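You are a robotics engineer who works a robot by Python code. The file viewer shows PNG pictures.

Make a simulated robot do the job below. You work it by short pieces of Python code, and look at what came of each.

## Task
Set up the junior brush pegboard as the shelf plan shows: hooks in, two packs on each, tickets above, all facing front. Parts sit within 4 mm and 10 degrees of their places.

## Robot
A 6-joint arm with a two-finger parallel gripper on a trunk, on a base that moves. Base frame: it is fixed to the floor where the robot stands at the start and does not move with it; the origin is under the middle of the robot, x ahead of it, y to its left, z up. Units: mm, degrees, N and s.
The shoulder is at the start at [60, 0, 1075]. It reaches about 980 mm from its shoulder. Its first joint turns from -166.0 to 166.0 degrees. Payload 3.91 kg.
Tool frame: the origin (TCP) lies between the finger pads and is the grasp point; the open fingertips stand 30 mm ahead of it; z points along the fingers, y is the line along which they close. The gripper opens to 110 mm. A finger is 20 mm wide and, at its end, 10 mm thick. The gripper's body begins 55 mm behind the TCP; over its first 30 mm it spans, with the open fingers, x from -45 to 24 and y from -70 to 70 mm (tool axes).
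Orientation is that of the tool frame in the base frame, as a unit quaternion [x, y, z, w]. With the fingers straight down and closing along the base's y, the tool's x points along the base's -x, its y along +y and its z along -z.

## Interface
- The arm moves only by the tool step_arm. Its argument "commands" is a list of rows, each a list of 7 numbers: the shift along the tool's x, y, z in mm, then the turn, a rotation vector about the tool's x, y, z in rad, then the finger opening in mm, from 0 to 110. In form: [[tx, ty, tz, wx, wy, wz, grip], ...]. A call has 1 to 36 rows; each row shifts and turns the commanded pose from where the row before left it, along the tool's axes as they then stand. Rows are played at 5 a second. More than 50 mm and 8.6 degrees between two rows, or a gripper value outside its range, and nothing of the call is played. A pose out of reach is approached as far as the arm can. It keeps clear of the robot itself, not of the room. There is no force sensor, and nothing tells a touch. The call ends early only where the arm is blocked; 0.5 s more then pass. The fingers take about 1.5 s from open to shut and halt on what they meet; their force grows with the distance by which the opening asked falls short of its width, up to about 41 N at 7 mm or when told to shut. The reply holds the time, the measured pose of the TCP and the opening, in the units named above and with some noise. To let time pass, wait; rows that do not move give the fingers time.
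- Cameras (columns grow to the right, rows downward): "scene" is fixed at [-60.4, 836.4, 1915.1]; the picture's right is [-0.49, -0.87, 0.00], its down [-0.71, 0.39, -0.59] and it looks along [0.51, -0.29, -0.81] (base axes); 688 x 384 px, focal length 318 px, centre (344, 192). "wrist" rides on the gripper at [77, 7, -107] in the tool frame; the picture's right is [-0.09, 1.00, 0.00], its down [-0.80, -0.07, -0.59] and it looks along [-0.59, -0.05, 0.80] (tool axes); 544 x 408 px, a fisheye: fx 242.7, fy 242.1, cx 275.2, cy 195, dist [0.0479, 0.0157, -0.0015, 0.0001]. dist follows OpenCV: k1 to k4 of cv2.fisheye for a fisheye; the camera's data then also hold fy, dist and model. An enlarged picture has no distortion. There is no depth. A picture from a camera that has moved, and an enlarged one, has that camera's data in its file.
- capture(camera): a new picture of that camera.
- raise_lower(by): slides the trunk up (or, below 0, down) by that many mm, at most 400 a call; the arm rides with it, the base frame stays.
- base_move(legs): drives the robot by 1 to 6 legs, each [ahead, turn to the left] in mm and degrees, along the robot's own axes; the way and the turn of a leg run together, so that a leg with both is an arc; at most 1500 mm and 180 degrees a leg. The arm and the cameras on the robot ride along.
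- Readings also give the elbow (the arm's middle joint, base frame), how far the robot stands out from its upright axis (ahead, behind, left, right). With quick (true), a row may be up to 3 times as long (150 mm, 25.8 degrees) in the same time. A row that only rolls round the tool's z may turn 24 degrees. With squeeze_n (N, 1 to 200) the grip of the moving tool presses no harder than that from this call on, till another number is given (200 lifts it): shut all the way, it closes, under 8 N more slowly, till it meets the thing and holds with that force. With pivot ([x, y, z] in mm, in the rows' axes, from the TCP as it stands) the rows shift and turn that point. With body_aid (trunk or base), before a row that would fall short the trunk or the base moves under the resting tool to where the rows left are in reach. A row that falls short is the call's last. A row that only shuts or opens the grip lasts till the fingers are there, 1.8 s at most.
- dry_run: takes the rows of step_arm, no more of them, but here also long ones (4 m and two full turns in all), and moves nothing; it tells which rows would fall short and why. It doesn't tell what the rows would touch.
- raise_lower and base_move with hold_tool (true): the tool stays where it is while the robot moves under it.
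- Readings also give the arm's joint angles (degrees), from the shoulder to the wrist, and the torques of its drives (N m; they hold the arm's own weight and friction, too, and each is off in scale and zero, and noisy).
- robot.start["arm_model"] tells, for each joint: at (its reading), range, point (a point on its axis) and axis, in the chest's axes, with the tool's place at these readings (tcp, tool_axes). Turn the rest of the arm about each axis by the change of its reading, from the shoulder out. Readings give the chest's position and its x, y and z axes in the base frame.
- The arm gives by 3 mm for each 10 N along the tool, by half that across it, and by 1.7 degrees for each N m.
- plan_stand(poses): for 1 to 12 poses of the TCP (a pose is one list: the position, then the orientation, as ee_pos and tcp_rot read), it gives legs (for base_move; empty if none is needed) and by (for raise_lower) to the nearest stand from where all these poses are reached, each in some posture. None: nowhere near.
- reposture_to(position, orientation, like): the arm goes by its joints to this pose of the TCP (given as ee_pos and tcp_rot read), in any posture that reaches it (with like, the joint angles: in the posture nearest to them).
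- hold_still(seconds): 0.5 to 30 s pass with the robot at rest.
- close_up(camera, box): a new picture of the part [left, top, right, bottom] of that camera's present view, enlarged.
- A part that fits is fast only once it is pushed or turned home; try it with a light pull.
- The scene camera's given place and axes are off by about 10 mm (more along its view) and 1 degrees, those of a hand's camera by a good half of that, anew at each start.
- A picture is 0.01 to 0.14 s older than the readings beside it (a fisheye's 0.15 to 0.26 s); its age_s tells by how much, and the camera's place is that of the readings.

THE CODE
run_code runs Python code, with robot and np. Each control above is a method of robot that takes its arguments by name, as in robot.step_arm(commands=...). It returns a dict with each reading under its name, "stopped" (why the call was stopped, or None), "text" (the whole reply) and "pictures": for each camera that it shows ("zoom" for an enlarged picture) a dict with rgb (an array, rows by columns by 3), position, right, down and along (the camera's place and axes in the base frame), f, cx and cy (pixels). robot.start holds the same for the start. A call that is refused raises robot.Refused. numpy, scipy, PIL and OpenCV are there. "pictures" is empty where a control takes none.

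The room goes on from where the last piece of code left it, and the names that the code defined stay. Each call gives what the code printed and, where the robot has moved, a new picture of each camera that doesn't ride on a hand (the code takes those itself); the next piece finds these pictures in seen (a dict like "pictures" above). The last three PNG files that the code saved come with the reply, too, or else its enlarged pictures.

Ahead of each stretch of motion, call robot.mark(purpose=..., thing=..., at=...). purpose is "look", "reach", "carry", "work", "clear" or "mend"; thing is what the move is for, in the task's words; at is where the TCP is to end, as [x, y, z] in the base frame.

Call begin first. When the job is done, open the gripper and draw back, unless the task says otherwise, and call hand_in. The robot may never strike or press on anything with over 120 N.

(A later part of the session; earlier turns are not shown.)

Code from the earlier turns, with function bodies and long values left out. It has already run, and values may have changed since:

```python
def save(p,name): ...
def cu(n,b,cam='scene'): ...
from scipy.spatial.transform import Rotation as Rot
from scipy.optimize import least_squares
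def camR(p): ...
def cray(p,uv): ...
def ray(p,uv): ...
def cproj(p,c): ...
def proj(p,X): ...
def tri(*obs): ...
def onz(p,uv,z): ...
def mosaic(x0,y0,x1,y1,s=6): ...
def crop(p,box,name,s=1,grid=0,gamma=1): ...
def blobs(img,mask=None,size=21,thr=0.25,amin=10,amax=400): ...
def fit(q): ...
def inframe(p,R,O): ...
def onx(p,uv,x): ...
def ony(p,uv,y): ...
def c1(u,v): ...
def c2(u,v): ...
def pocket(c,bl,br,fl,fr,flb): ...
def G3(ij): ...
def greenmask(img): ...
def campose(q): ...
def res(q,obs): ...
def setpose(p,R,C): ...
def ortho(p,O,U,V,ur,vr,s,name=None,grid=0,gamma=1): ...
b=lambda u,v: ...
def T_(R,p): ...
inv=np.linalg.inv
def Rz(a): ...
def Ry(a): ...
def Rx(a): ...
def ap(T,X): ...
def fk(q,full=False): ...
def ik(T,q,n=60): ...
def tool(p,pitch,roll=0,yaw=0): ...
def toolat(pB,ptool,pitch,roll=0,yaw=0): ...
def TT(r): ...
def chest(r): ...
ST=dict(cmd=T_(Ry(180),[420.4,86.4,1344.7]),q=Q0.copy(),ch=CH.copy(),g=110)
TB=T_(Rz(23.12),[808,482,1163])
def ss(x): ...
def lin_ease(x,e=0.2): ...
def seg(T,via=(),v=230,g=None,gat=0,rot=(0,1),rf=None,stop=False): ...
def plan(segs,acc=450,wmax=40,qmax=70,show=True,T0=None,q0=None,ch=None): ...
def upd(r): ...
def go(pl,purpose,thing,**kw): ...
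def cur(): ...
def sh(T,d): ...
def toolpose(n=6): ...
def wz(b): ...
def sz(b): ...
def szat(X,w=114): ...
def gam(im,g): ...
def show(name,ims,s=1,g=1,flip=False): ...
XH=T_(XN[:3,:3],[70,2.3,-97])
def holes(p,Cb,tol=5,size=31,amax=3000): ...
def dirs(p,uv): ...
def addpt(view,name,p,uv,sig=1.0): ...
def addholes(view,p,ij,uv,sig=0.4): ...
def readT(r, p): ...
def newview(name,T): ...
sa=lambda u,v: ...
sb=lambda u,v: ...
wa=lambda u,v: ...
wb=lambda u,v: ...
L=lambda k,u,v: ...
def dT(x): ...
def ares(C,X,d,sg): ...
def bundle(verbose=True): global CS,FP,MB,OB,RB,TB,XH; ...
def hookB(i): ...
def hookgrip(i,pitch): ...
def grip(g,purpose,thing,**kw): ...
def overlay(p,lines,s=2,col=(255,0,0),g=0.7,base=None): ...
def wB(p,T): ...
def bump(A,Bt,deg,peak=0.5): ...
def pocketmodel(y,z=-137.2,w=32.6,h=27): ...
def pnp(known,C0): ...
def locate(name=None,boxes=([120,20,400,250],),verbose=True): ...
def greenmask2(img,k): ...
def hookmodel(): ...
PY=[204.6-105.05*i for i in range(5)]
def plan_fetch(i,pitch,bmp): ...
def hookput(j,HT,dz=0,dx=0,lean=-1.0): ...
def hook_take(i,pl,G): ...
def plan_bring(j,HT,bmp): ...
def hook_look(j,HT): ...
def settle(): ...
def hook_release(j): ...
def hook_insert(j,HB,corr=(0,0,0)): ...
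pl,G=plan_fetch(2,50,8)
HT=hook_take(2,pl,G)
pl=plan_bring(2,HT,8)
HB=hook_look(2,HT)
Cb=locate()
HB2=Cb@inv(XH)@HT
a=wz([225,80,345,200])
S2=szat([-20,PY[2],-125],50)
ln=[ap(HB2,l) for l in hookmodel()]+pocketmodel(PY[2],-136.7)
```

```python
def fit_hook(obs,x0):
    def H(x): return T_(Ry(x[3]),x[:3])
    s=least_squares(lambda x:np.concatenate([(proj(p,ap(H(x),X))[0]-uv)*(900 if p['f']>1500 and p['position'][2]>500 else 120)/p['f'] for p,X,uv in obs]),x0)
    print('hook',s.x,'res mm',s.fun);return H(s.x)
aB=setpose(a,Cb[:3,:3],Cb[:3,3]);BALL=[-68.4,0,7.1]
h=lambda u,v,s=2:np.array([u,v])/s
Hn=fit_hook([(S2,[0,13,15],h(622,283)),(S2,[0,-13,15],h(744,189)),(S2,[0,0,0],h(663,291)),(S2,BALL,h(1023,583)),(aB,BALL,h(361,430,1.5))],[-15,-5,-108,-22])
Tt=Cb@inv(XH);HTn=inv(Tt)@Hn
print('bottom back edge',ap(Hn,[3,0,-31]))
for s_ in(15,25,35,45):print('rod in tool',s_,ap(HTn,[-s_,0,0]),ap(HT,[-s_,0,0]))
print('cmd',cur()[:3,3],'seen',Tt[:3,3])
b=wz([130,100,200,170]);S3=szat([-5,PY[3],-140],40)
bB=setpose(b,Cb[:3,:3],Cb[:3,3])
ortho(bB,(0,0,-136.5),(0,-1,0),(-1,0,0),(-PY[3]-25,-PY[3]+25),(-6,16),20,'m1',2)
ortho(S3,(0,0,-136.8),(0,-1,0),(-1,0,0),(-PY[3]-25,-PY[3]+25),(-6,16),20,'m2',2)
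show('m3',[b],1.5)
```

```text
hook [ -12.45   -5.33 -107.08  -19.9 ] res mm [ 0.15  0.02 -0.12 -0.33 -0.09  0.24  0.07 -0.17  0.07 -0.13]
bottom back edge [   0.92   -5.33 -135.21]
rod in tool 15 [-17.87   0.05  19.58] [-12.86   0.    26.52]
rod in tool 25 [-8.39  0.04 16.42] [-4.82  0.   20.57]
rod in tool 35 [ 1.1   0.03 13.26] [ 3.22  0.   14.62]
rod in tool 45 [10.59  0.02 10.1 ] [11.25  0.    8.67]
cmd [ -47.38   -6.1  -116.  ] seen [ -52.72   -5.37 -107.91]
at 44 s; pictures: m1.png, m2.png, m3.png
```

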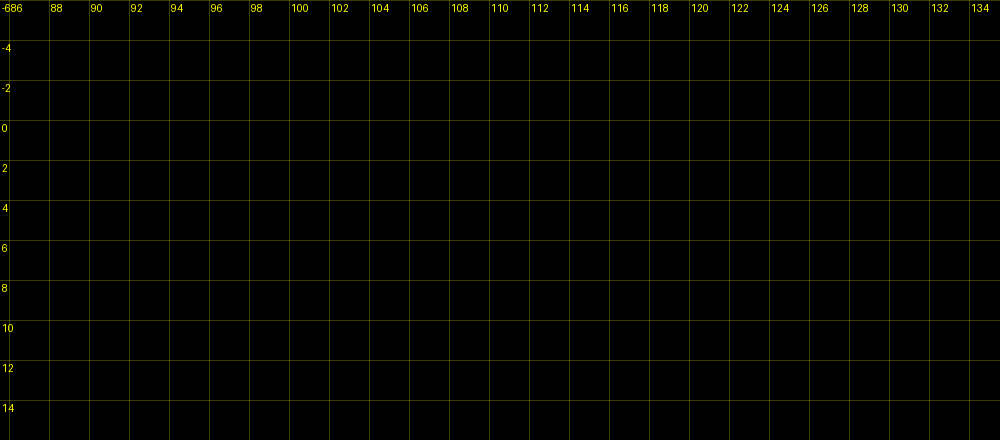

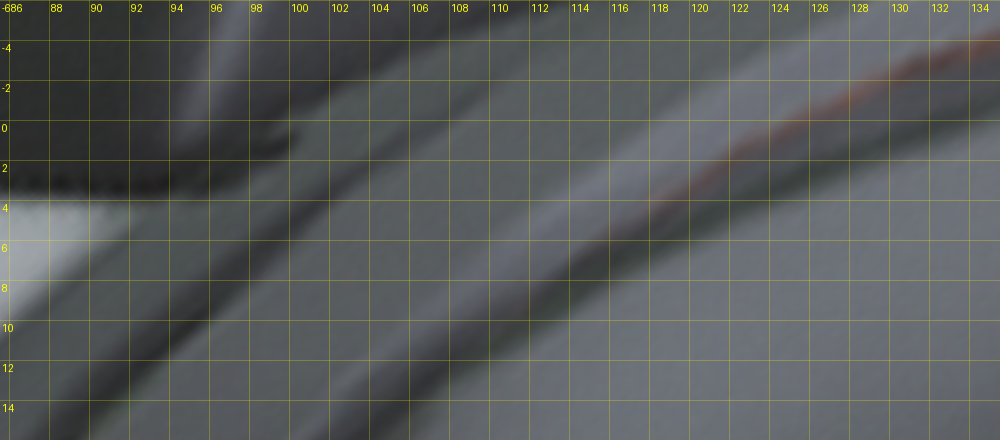

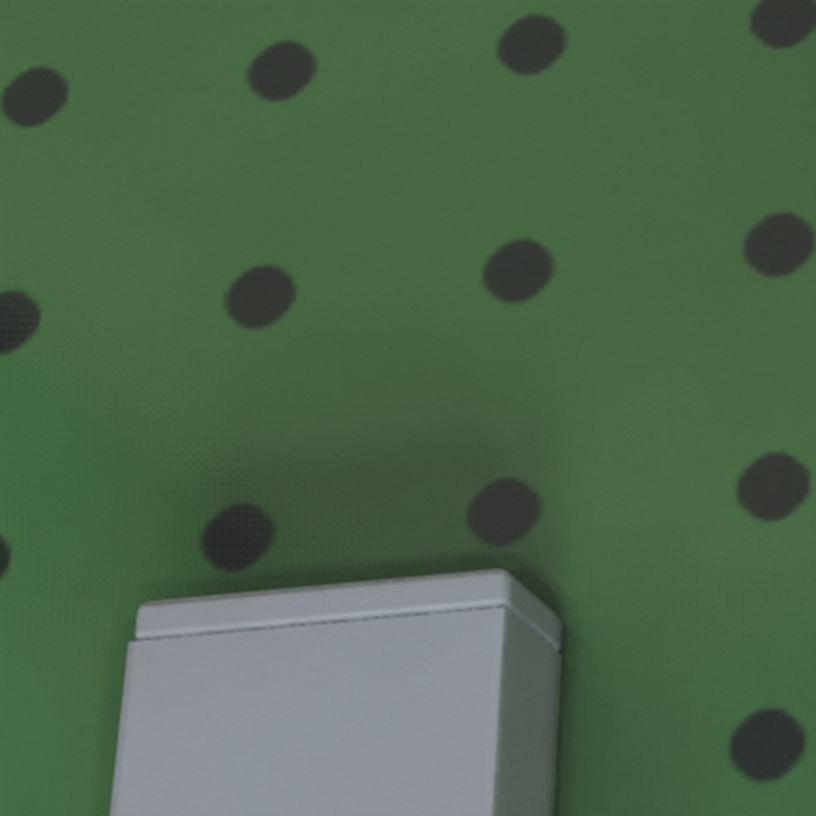

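```python
A=cur();U=A.copy();U[:3,3]=[-53.5,A[1,3],-105.5]
go(plan([seg(U,v=25)]),'mend','hook')
F1=sh(U,[10,0,17])
r=go(plan([seg(F1,via=[U[:3,3]+[4.5,0,7.5]],v=14)]),'mend','hook',squeeze_n=15)
def look_hook(j):
    global a,S2,aB,Cb
    settle();ST['Tm']=readT(ST['r'],ST['W']);Cb=locate();print('seen-cmd',(Cb@inv(XH))[:3,3]-cur()[:3,3],ST['r']['joint torques'],ST['r']['gripper_width'])
    a=wz([225,80,345,200]);S2=szat([-20,PY[j],-115],50);aB=setpose(a,Cb[:3,:3],Cb[:3,3])
    HB=Cb@inv(XH)@HT;ln=[ap(HB,l) for l in hookmodel()]+pocketmodel(PY[j],-136.7)
    overlay(aB,ln,1.5).save('m1.png');overlay(S2,ln,2).save('m2.png');return HB
HB=look_hook(2);print(HB[:3,3])
```

```text
rows 3 ikerr 0.0 qend [-34.  54.  51. -11.  39.  18.] margin [130.  62.  47. 153.  76. 154.] min|J6| 39
mend t 45.1 B [ -51.97   -6.13 -105.58] err [ 1.53 -0.03 -0.08] [ 0.14 -0.14  0.03] w 2.6 q [-34.  54.  51. -12.  38.  18.]
rows 9 ikerr 0.0 qend [-34.  55.  45. -10.  43.  17.] margin [129.  63.  43. 153.  72. 154.] min|J6| 39
mend t 47.2 B [-45.11  -7.61 -88.18] err [-1.61 -1.5   0.32] [-0.16  0.18  0.02] w 3.1 q [-34.  55.  46. -10.  43.  17.]
holes 349 rms 0.22 tool seen - read [-0.71  1.16  0.18] [ 0.   -0.01  0.04]
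seen-cmd [-2.26 -0.48  0.69] [0.92, -30.37, 0.52, -9.45, -0.33, -1.57, -0.03] 3.1
[  -4.42   -6.64 -100.77]
at 48 s; pictures: scene, m1.png, m2.png
```

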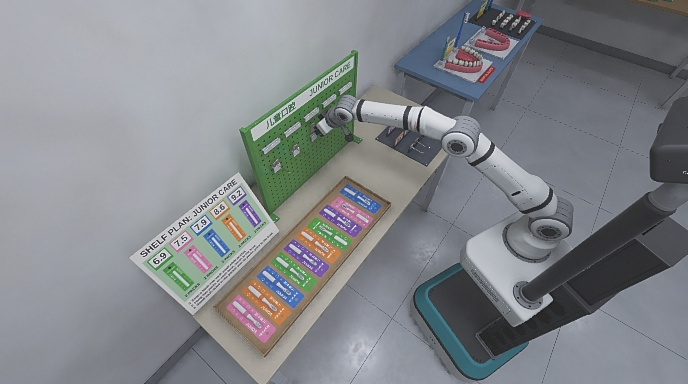

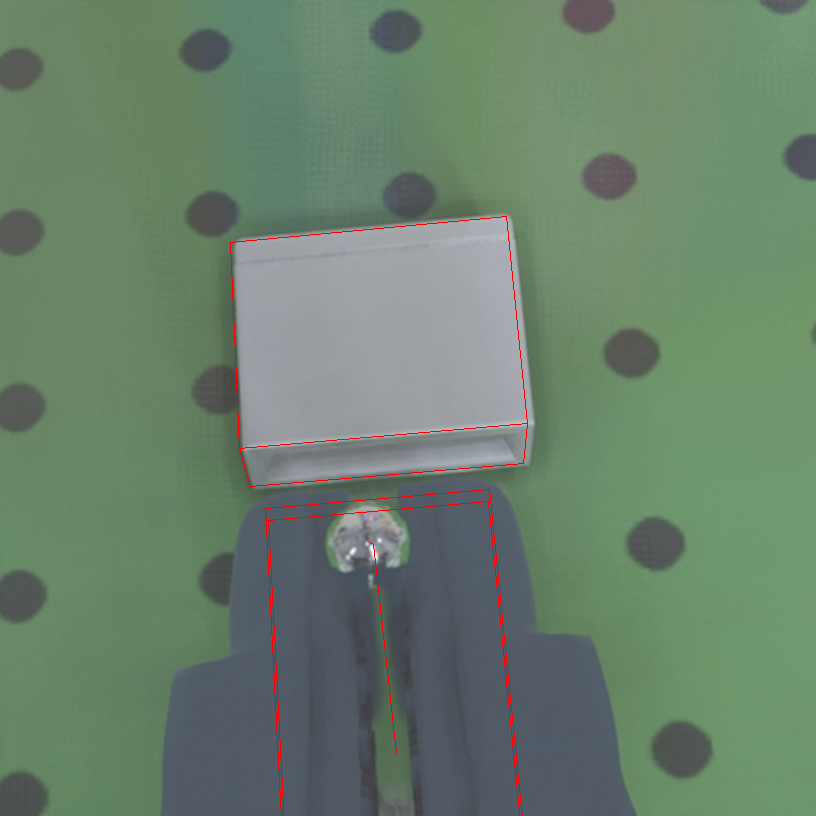

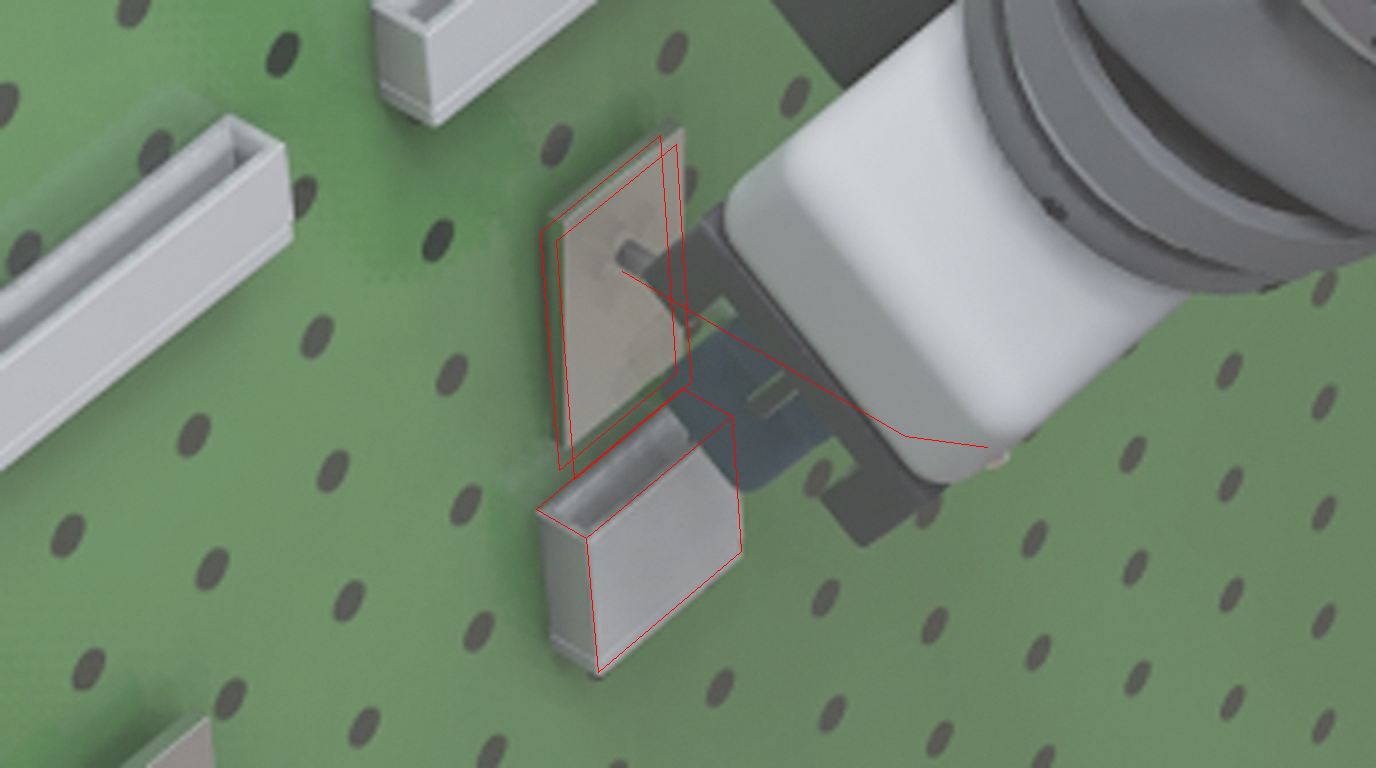

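```python
Hn=fit_hook([(S2,[0,13,15],h(563,222)),(S2,[0,-13,15],h(685,129)),(S2,[0,0,0],h(627,255)),(S2,BALL,h(995,457)),(aB,BALL,h(368,541,1.5))],[-5,-5,-98,-4])
HT=inv(Cb@inv(XH))@Hn
def hookput(j,HT,dz=0,dx=0,lean=-1.0): return T_(Ry(lean),[-7.3+dx,PY[j]+0.3,-128.8+dz])@inv(HT)
E=hookput(2,HT,28,-0.3)
print(E[:3,3],cur()[:3,3])
go(plan([seg(E,via=[cur()[:3,3]+[-5,0,1]],v=25)]),'mend','hook',squeeze_n=200)
HB=look_hook(2);print(HB[:3,3])
settle();ST['Tm']=readT(ST['r'],ST['W']);Cb=locate();print('seen-cmd later',(Cb@inv(XH))[:3,3]-cur()[:3,3])
```

```text
hook [ -5.33  -6.56 -96.63  -4.16] res mm [ 0.1   0.32 -0.03 -0.1  -0.16 -0.17  0.16 -0.62  0.19 -0.28]
[-47.49  -5.22 -89.77] [-43.5  -6.1 -88.5]
rows 5 ikerr 0.0 qend [-34.  57.  42.  -9.  48.  16.] margin [130.  61.  40. 154.  67. 155.] min|J6| 43
mend t 49.1 B [-46.71  -4.98 -89.68] err [0.77 0.25 0.08] [0.03 0.04 0.09] w 2.5 q [-34.  57.  42.  -9.  48.  15.]
holes 350 rms 0.22 tool seen - read [-0.68 -0.71  1.01] [-0.04 -0.07  0.12]
seen-cmd [-0.17 -0.57  0.89] [-0.15, -30.18, 0.27, -8.08, -0.07, -0.66, -0.03] 2.5
[ -7.76  -5.77 -99.88]
holes 350 rms 0.21 tool seen - read [-0.78 -0.67  1.02] [-0.03 -0.07  0.11]
seen-cmd later [-0.27 -0.53  0.91]
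at 50 s; pictures: scene, m1.png, m2.png
```

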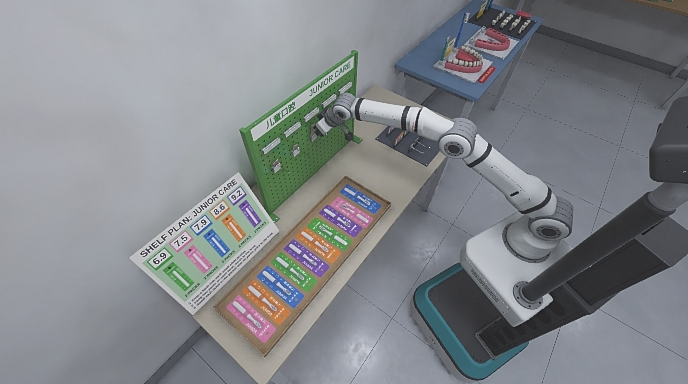

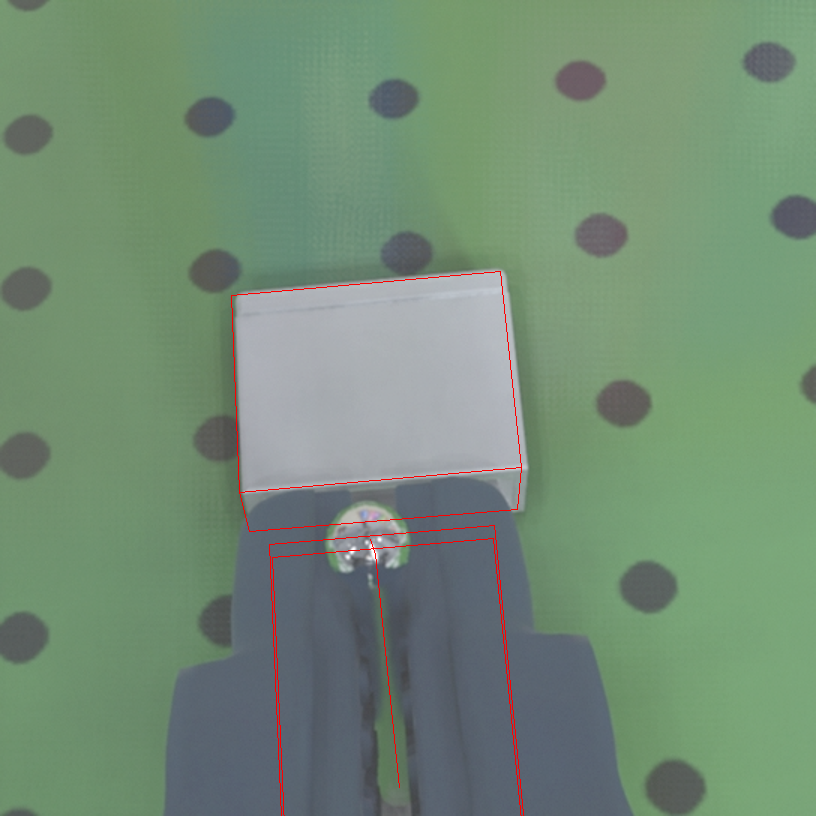

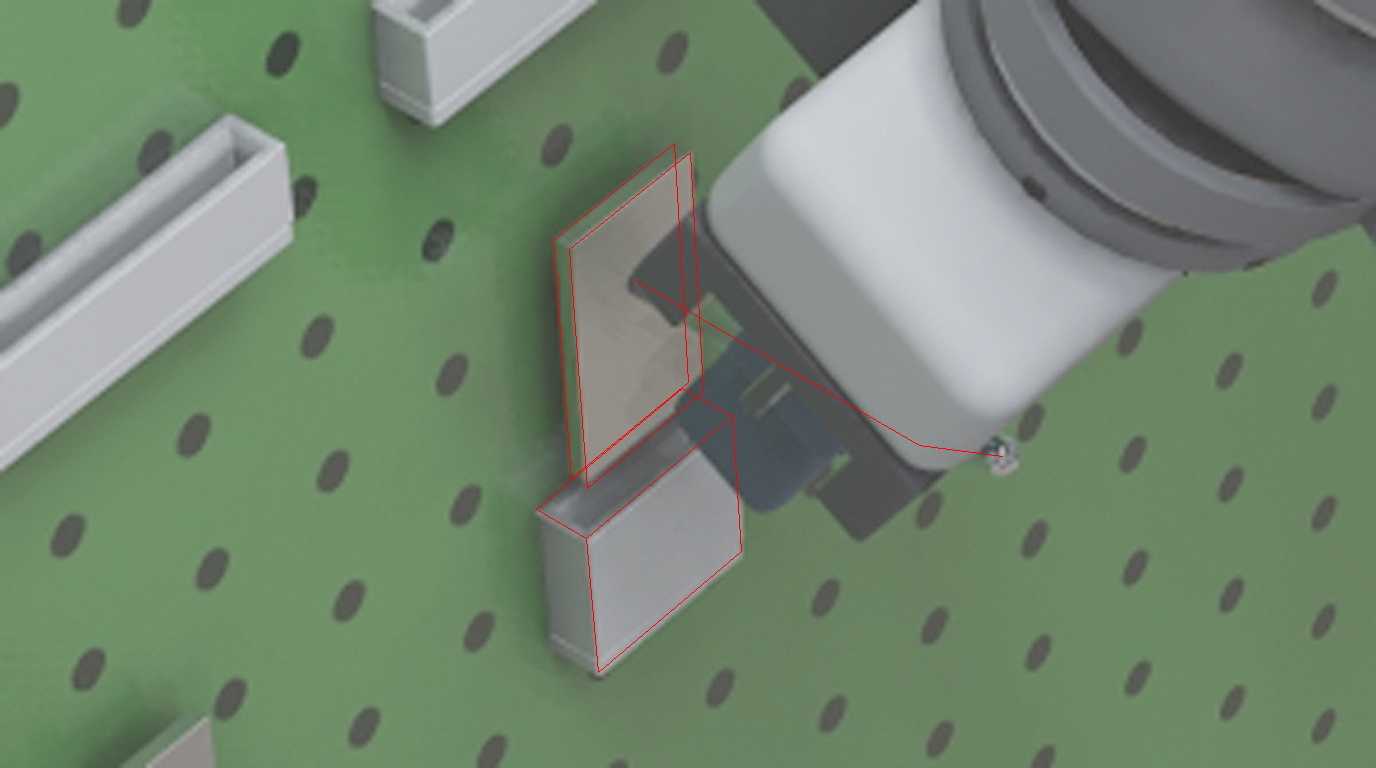

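```python
A=cur();m=sh(A,[0.3,0.5,-13])
r=go(plan([seg(m,via=[A[:3,3]+[0.3,0.5,-1]],v=25)]),'carry','hook')
e=ap(inv(TB),r['ee_pos'])-cur()[:3,3];print(e,r['joint torques'])
assert e[2]<2.6 and r['joint torques'][1]<-26.5
r=go(plan([seg(sh(m,[0,0,-15.8]),v=35)]),'carry','hook')
HB=look_hook(2);print(HB[:3,3])
```

```text
rows 4 ikerr 0.0 qend [-34.  57.  43.  -9.  46.  16.] margin [130.  61.  40. 155.  67. 156.] min|J6| 46
carry t 51.2 B [ -45.98   -6.59 -102.48] err [ 1.21 -1.86  0.28] [0.06 0.18 0.07] w 2.5 q [-34.  57.  43.  -9.  47.  16.]
[ 1.21 -1.86  0.28] [1.52, -29.23, 0.29, -8.51, -0.19, -0.84, -0.04]
rows 3 ikerr 0.0 qend [-34.  58.  45. -10.  44.  16.] margin [130.  60.  41. 154.  69. 156.] min|J6| 44
carry t 52.1 B [ -47.12   -6.21 -117.38] err [ 0.06 -1.49  1.18] [0.14 0.01 0.12] w 2.5 q [-34.  58.  45.  -9.  45.  16.]
holes 327 rms 0.23 tool seen - read [-0.23  0.94  0.52] [-0.05  0.    0.03]
seen-cmd [-0.03 -0.5   1.7 ] [-0.17, -29.79, 0.0, -8.48, -0.01, -0.85, -0.05] 2.5
[  -7.34   -5.21 -127.92]
at 53 s; pictures: scene, m1.png, m2.png
```

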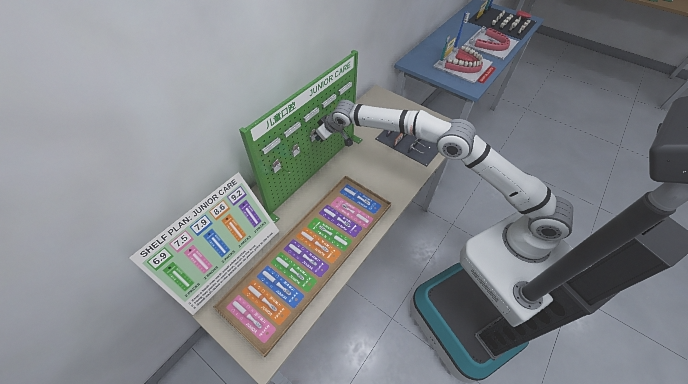

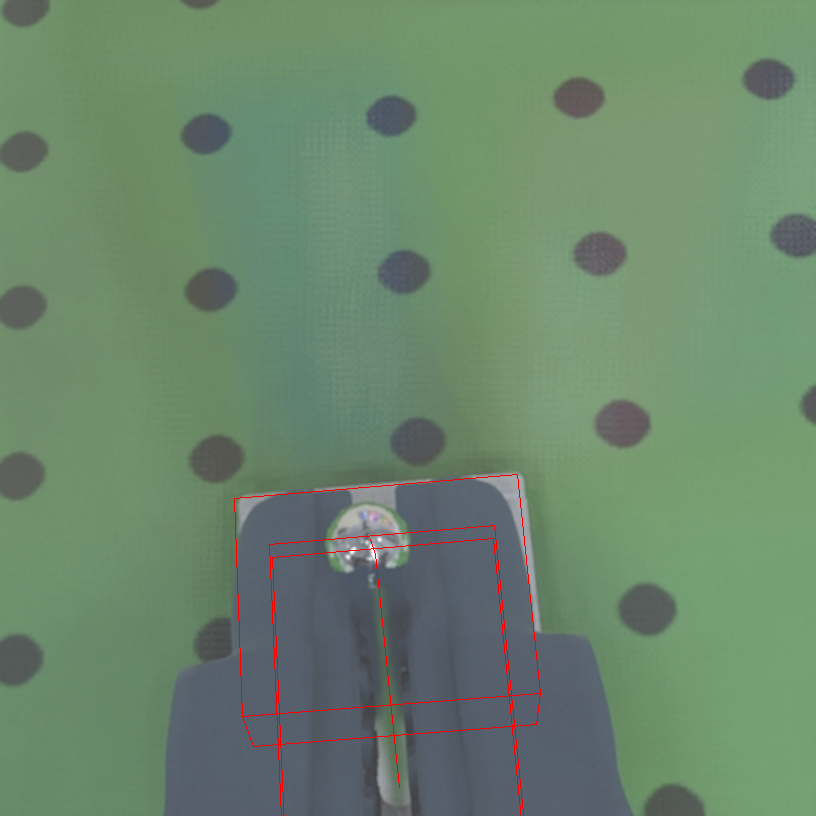

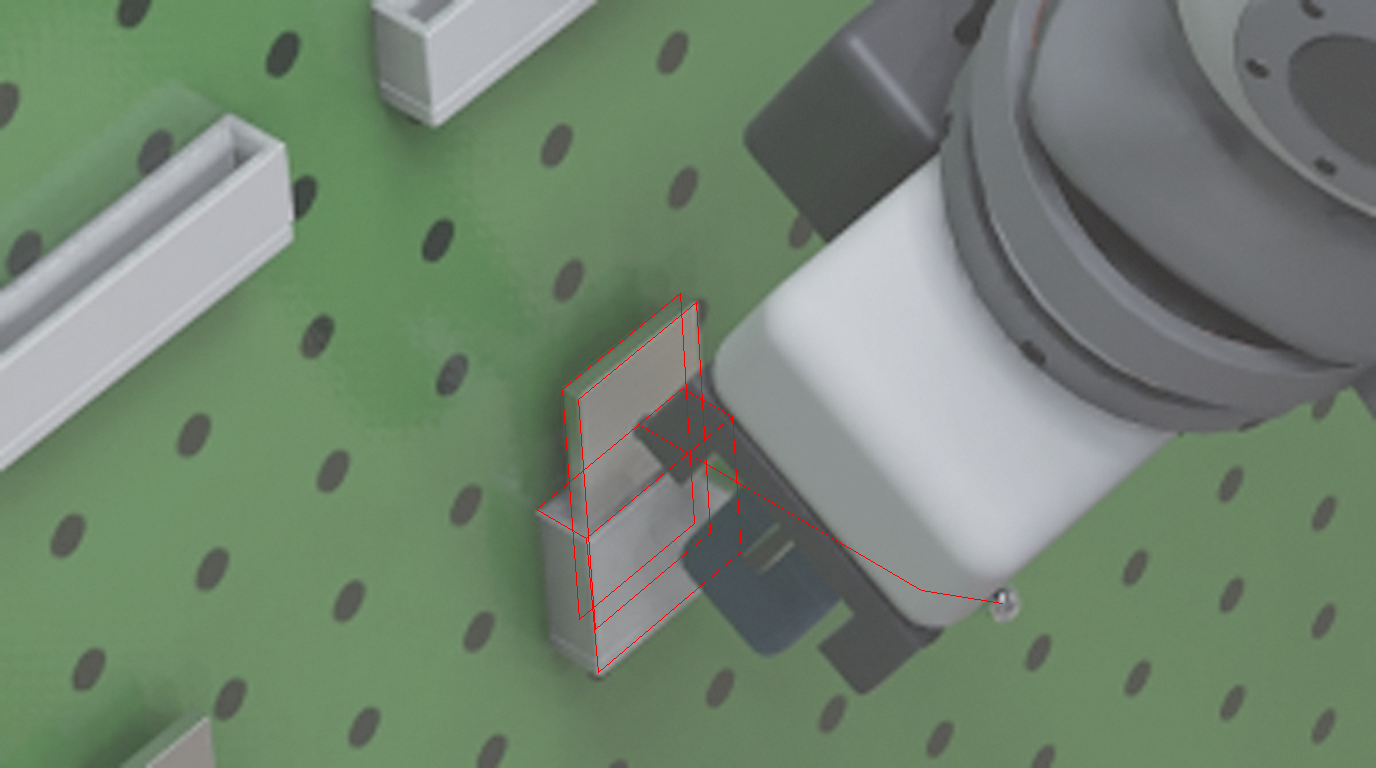

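```python
hook_release(2)
def plan_bring(j,HT,bmp):
    up=sh(cur(),[0,0,33]);E=hookput(j,HT,27,-0.3);E0=sh(E,[-1,0,10]);my=(up[1,3]+E[1,3])/2
    return plan([seg(up,v=70),seg(E0,via=[up[:3,3]+[0,0,140],[-180,my-40,-50],E0[:3,3]+[-60,-5,35],E0[:3,3]+[-8,0,22]],rf=bump(up,E,bmp,0.45),rot=(0,0.92)),seg(E,v=35)])
pl,G=plan_fetch(1,53,8)
HT=hook_take(1,pl,G)
pl=plan_bring(3,HT,8)
print(np.array([(t@HT)[:3,3] for t in pl['Ts']])[-7:])
go(pl,'carry','hook')
HB=look_hook(3);print(HB[:3,3])
```

```text
grip 25.5 None err [ 0.42 -1.42  0.68]
holes 319 rms 0.22 tool seen - read [ 0.25 -0.52  1.37] [-0.02  0.05 -0.02]
rows 21 ikerr 0.0 qend [  12.   49.  105.  105.   21. -135.] margin [129.  61.  37.  59.  71.  37.] min|J6| 18
reach t 58.0 B [-317.79 -447.39 -337.28] err [ 1.18 -0.29 -0.67] [-0.07  0.14  0.03] w 29.7 q [  12.   49.  105.  105.   20. -134.]
grip 2.4 None err [ 1.28 -0.33 -0.87]
rows 20 ikerr 0.0 qend [-26.  53.  49.  -3.  44.   5.] margin [138.  65.  41.  59.  70.  37.] min|J6| 19
[[-108.04 -222.17  -84.39]
 [ -82.35 -185.53  -75.74]
 [ -55.3  -149.35  -72.27]
 [ -27.88 -119.96  -76.25]
 [ -10.56 -110.41  -88.05]
 [  -8.15 -110.25  -96.33]
 [  -7.6  -110.25 -101.8 ]]
carry t 63.4 B [ -48.3  -111.7   -87.98] err [-0.08 -1.45  0.35] [ 0.01  0.1  -0.23] w 2.4 q [-26.  53.  49.  -3.  44.   5.]
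holes 301 rms 0.20 tool seen - read [-0.5  -0.15  0.95] [ 0.   -0.07  0.07]
seen-cmd [-0.53 -1.73  1.29] [0.04, -29.16, 0.32, -7.97, 0.03, -0.72, -0.02] 2.4
[  -8.15 -112.15 -100.56]
at 64 s; pictures: scene, m3.png, m1.png, m2.png
```

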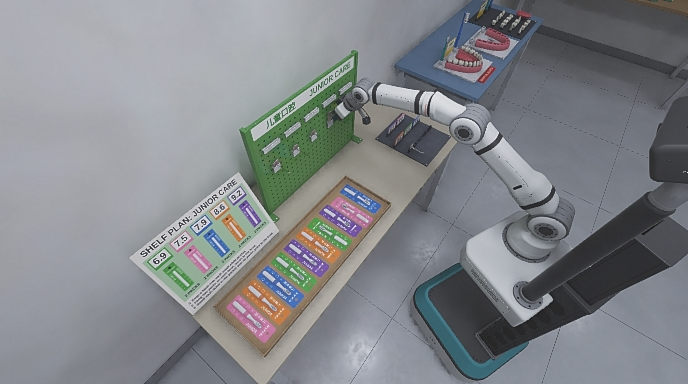

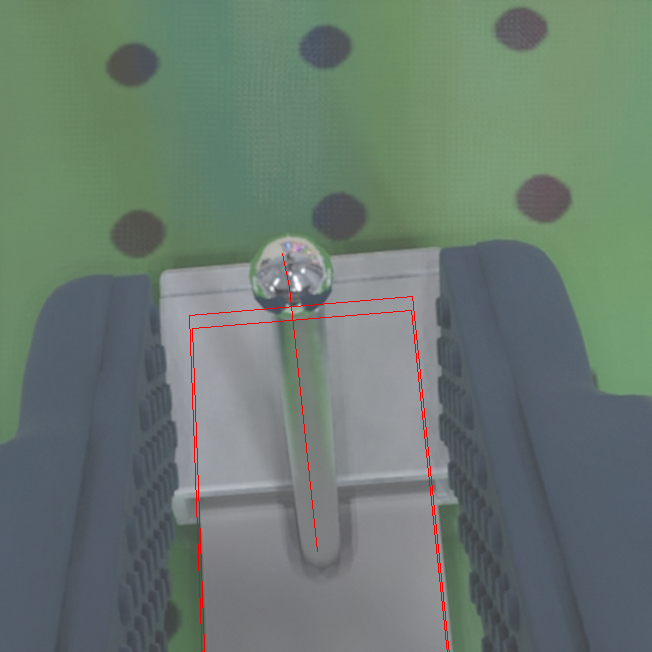

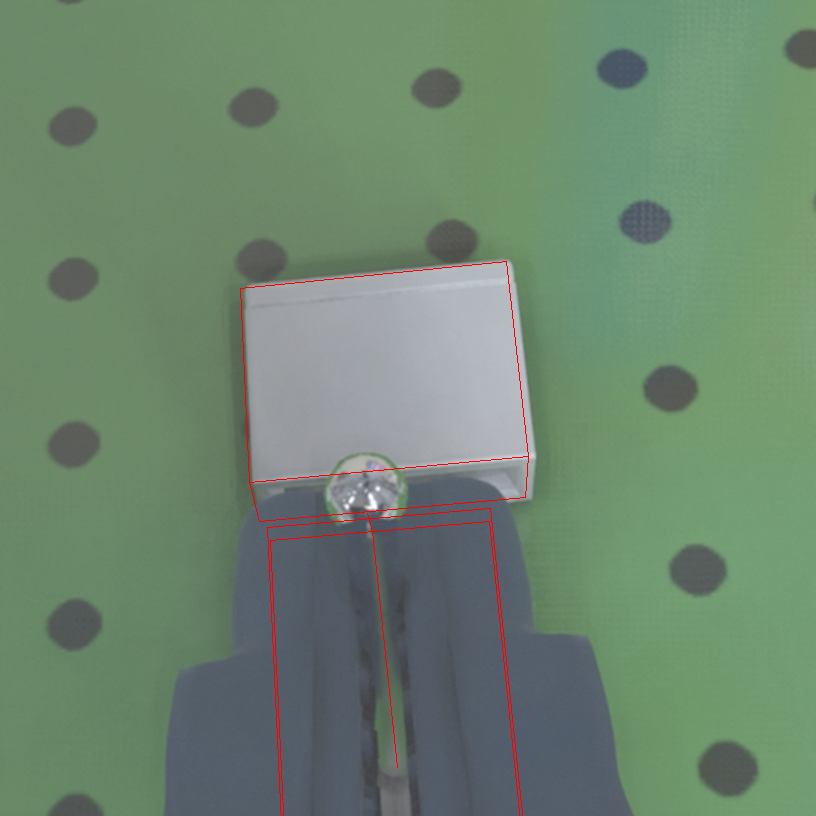

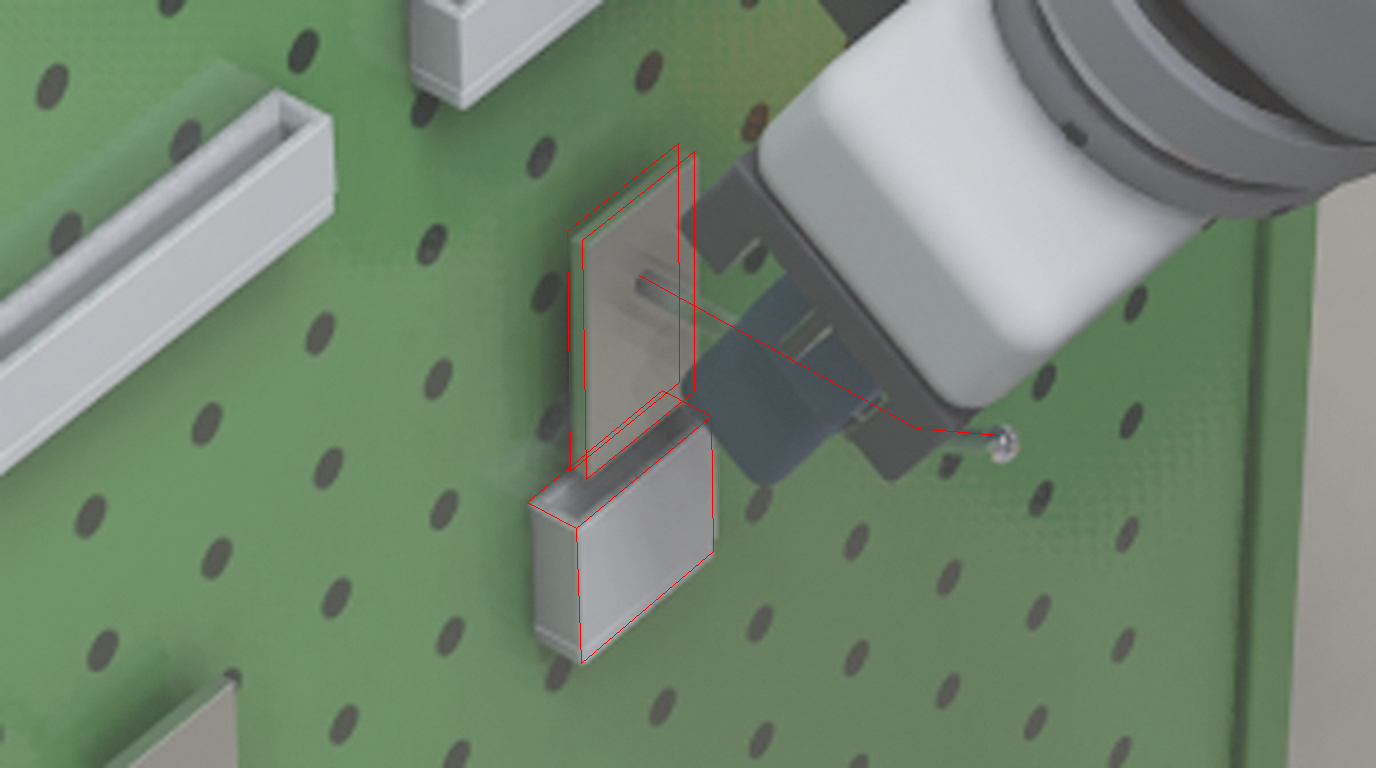

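```python
Hn=fit_hook([(S2,[0,13,15],h(585,244)),(S2,[0,-13,15],h(696,157)),(S2,[0,0,0],h(645,282)),(S2,BALL,h(1001,444)),(aB,BALL,h(366,493,1.5))],[-8,-112,-101,-1])
HT=inv(Cb@inv(XH))@Hn;bf=ap(Hn,[0,0,-31]);print('bottom front',bf)
def hook_down(j,Hn,ky=0.8):
    bf=ap(Hn,[0,0,-31]);d=np.array([np.clip(-7.0-bf[0],-2,0.8),ky*(PY[j]+0.3-bf[1]),-128.6-Hn[2,3]]);print('move',d)
    A=cur();m=sh(A,[d[0],d[1],-4])
    r=go(plan([seg(m,via=[A[:3,3]+[d[0],d[1],-1]],v=20),seg(sh(A,d),v=32)]),'carry','hook')
    HB=look_hook(j);print(HB[:3,3]);return HB
HB=hook_down(3,Hn)
```

```text
hook [  -8.51 -111.91 -101.06   -1.38] res mm [ 0.03  0.23  0.01 -0.01 -0.42 -0.15  0.37  0.01 -0.03  0.04]
bottom front [  -7.76 -111.91 -132.05]
move [  0.76   1.33 -27.54]
rows 6 ikerr 0.0 qend [-26.  54.  51.  -3.  40.   5.] margin [138.  64.  47. 161.  71. 167.] min|J6| 40
carry t 65.5 B [ -47.97 -109.35 -115.28] err [-0.5  -0.43  0.59] [ 0.01  0.1  -0.23] w 2.4 q [-26.  54.  51.  -3.  40.   5.]
holes 283 rms 0.22 tool seen - read [ 0.24 -0.05  0.4 ] [-0.04 -0.08 -0.03]
seen-cmd [-0.23 -0.38  1.09] [-0.99, -29.05, 0.45, -7.86, 0.2, -0.35, -0.03] 2.4
[  -7.43 -109.26 -128.78]
at 66 s; pictures: scene, m1.png, m2.png
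```

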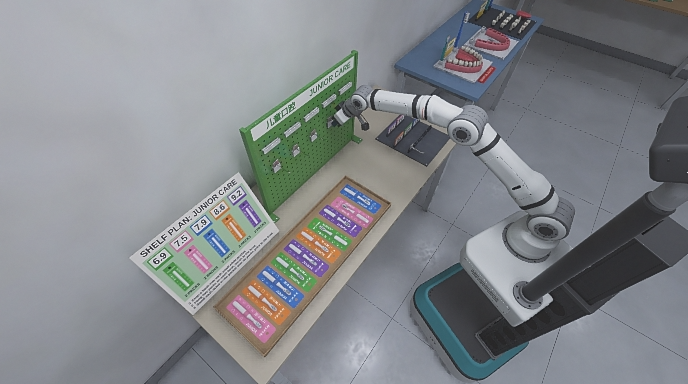

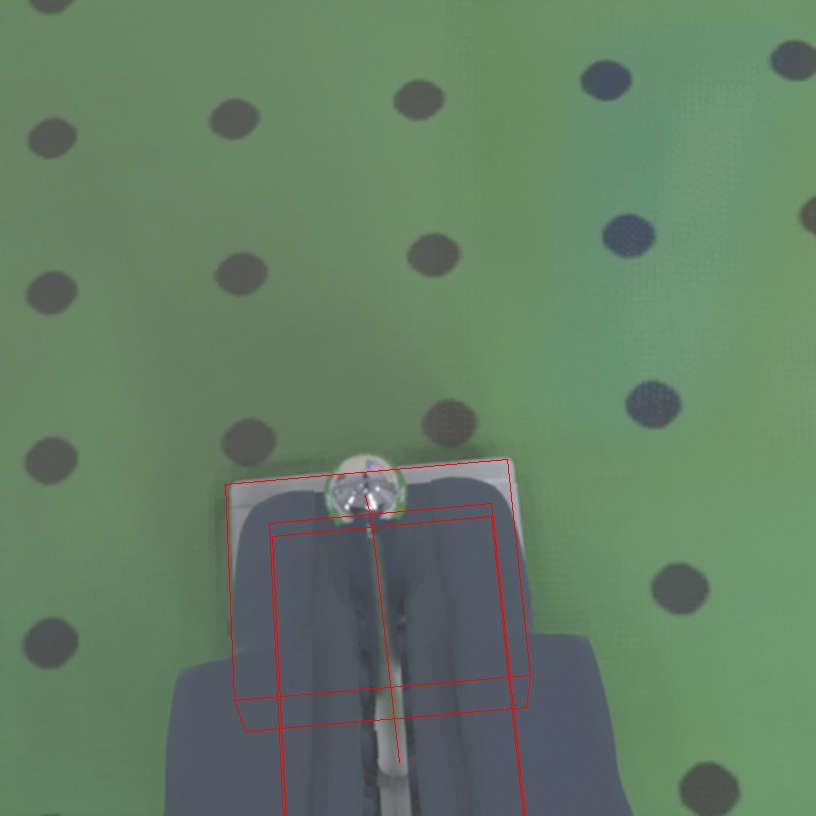

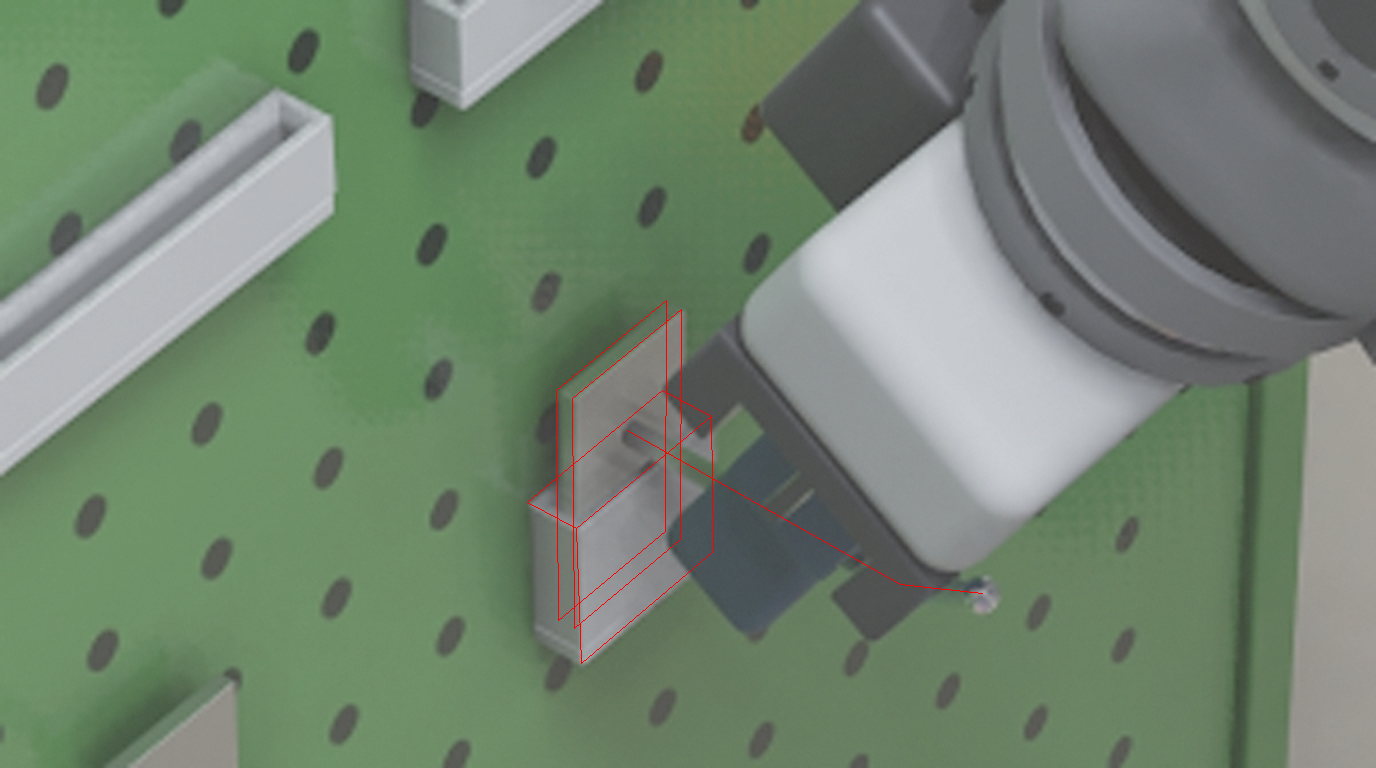

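```python
hook_release(3)
pl,G=plan_fetch(0,55,7)
HT=hook_take(0,pl,G)
pl=plan_bring(4,HT,7)
go(pl,'carry','hook')
HB=look_hook(4);print(HB[:3,3])
```

```text
grip 25.7 None err [-0.97 -0.77  0.59]
holes 272 rms 0.21 tool seen - read [-0.72 -0.87  0.92] [-0.    0.05 -0.28]
rows 19 ikerr 0.0 qend [   7.   47.  109.  113.   18. -139.] margin [138.  64.  34.  51.  75.  33.] min|J6| 16
reach t 71.1 B [-319.59 -399.55 -335.78] err [-1.1  -0.45  0.48] [0.08 0.18 0.08] w 29.7 q [   7.   47.  109.  113.   18. -139.]
grip 2.5 None err [-0.05 -2.09  0.98]
rows 19 ikerr 0.0 qend [-18.  55.  45.   4.  48.  -7.] margin [146.  63.  37.  51.  66.  33.] min|J6| 16
carry t 76.0 B [ -47.57 -217.02  -86.88] err [ 0.16 -1.72  1.12] [0.07 0.02 0.05] w 2.5 q [-18.  55.  45.   4.  48.  -7.]
holes 204 rms 0.22 tool seen - read [-1.1   0.67  0.35] [ 0.08 -0.02  0.04]
seen-cmd [-1.09 -0.88  1.57] [-0.12, -30.06, 0.03, -8.06, 0.12, -0.67, -0.03] 2.5
[  -8.68 -216.25 -100.22]
at 77 s; pictures: scene, m3.png, m1.png, m2.png
```

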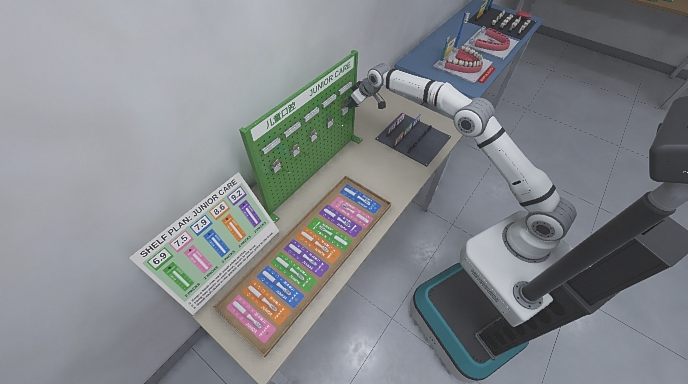

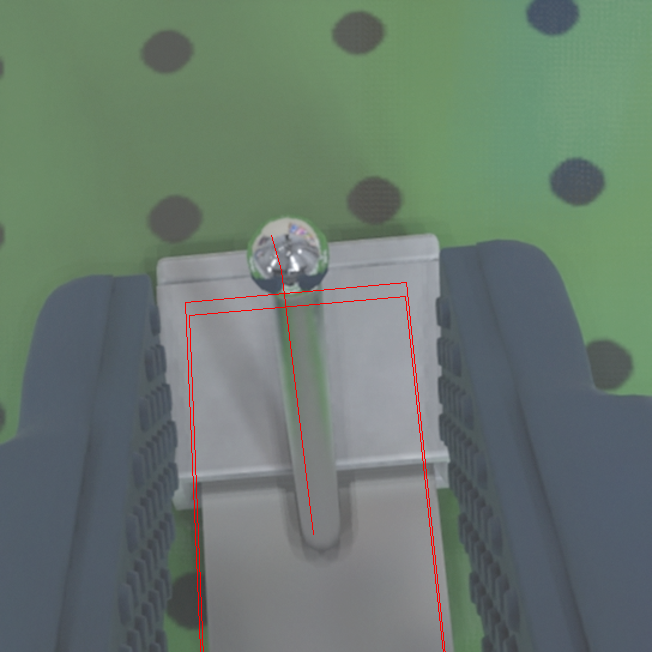

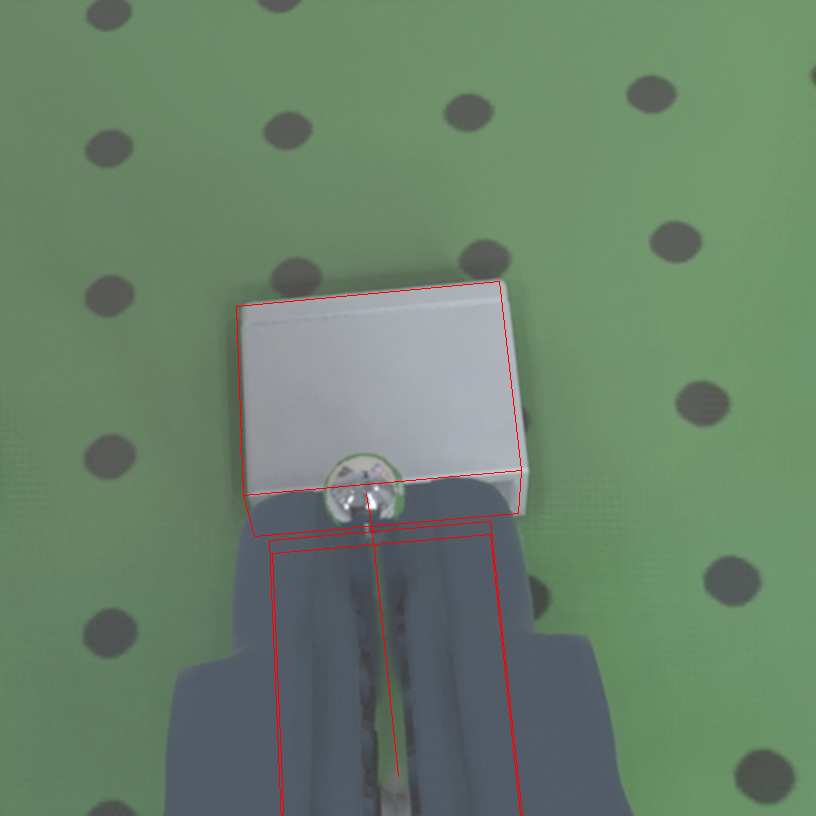

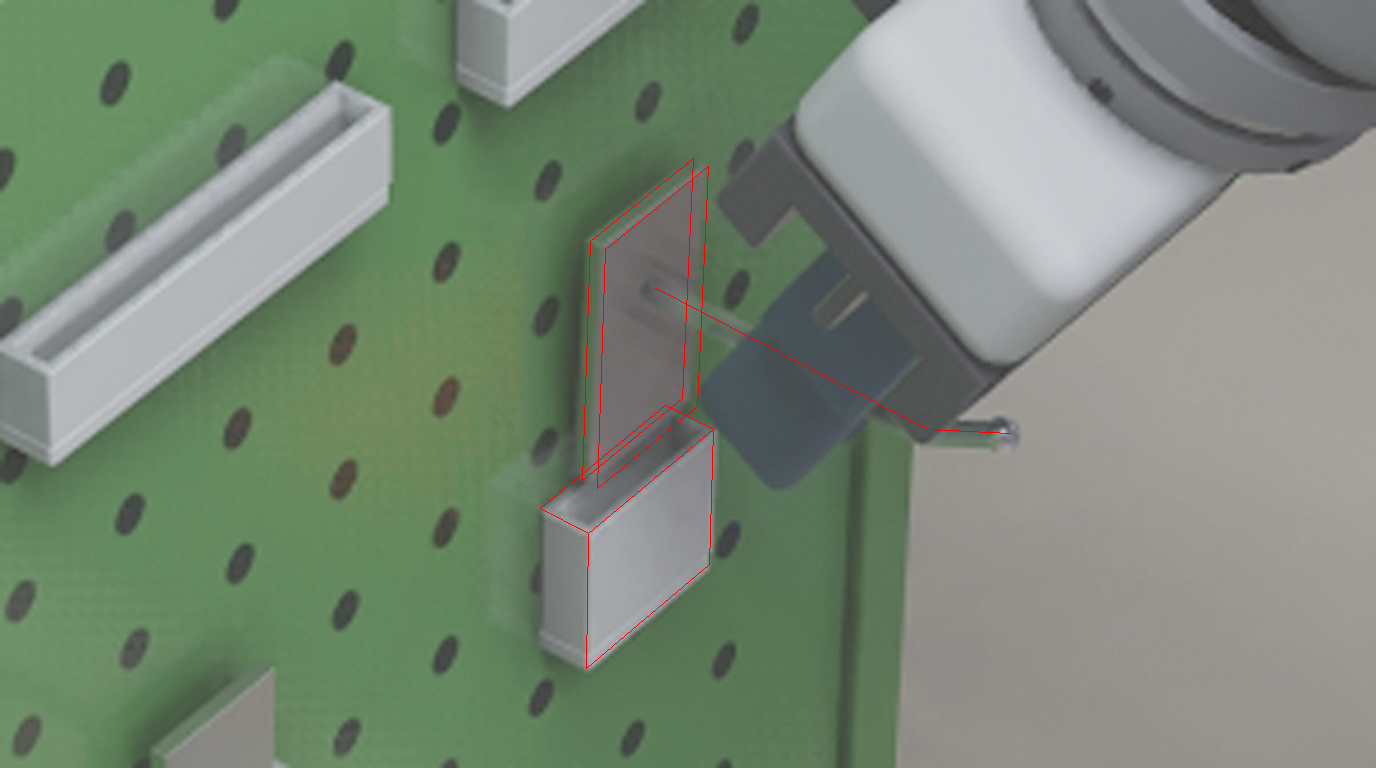

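```python
Hn=fit_hook([(S2,[0,13,15],h(602,250)),(S2,[0,-13,15],h(708,168)),(S2,[0,0,0],h(651,290)),(S2,BALL,h(1003,435)),(aB,BALL,h(364,493,1.5))],[-8,-216,-101,-1])
HT=inv(Cb@inv(XH))@Hn;print('bottom front',ap(Hn,[0,0,-31]))
go(plan([seg(sh(cur(),[0.1,0.3,-28.2]),v=30)]),'carry','hook')
HB=look_hook(4);print(HB[:3,3])
```

```text
hook [  -7.66 -216.34 -100.99   -0.84] res mm [-0.07  0.07 -0.41 -0.01 -0.13 -0.12  0.58  0.02 -0.01 -0.03]
bottom front [  -7.2  -216.34 -131.98]
rows 6 ikerr 0.0 qend [-18.  55.  48.   4.  44.  -7.] margin [146.  63.  43. 160.  67. 165.] min|J6| 44
carry t 78.0 B [ -48.39 -216.14 -115.38] err [-0.76 -1.14  0.82] [0.07 0.02 0.05] w 2.5 q [-18.  55.  48.   4.  44.  -7.]
holes 195 rms 0.24 tool seen - read [-0.42  0.72  0.91] [-0.   -0.06 -0.01]
seen-cmd [-1.09 -0.45  1.73] [0.32, -29.03, 0.29, -8.12, 0.06, -0.7, 0.02] 2.5
[  -7.57 -215.59 -129.05]
at 79 s; pictures: scene, m1.png, m2.png
```

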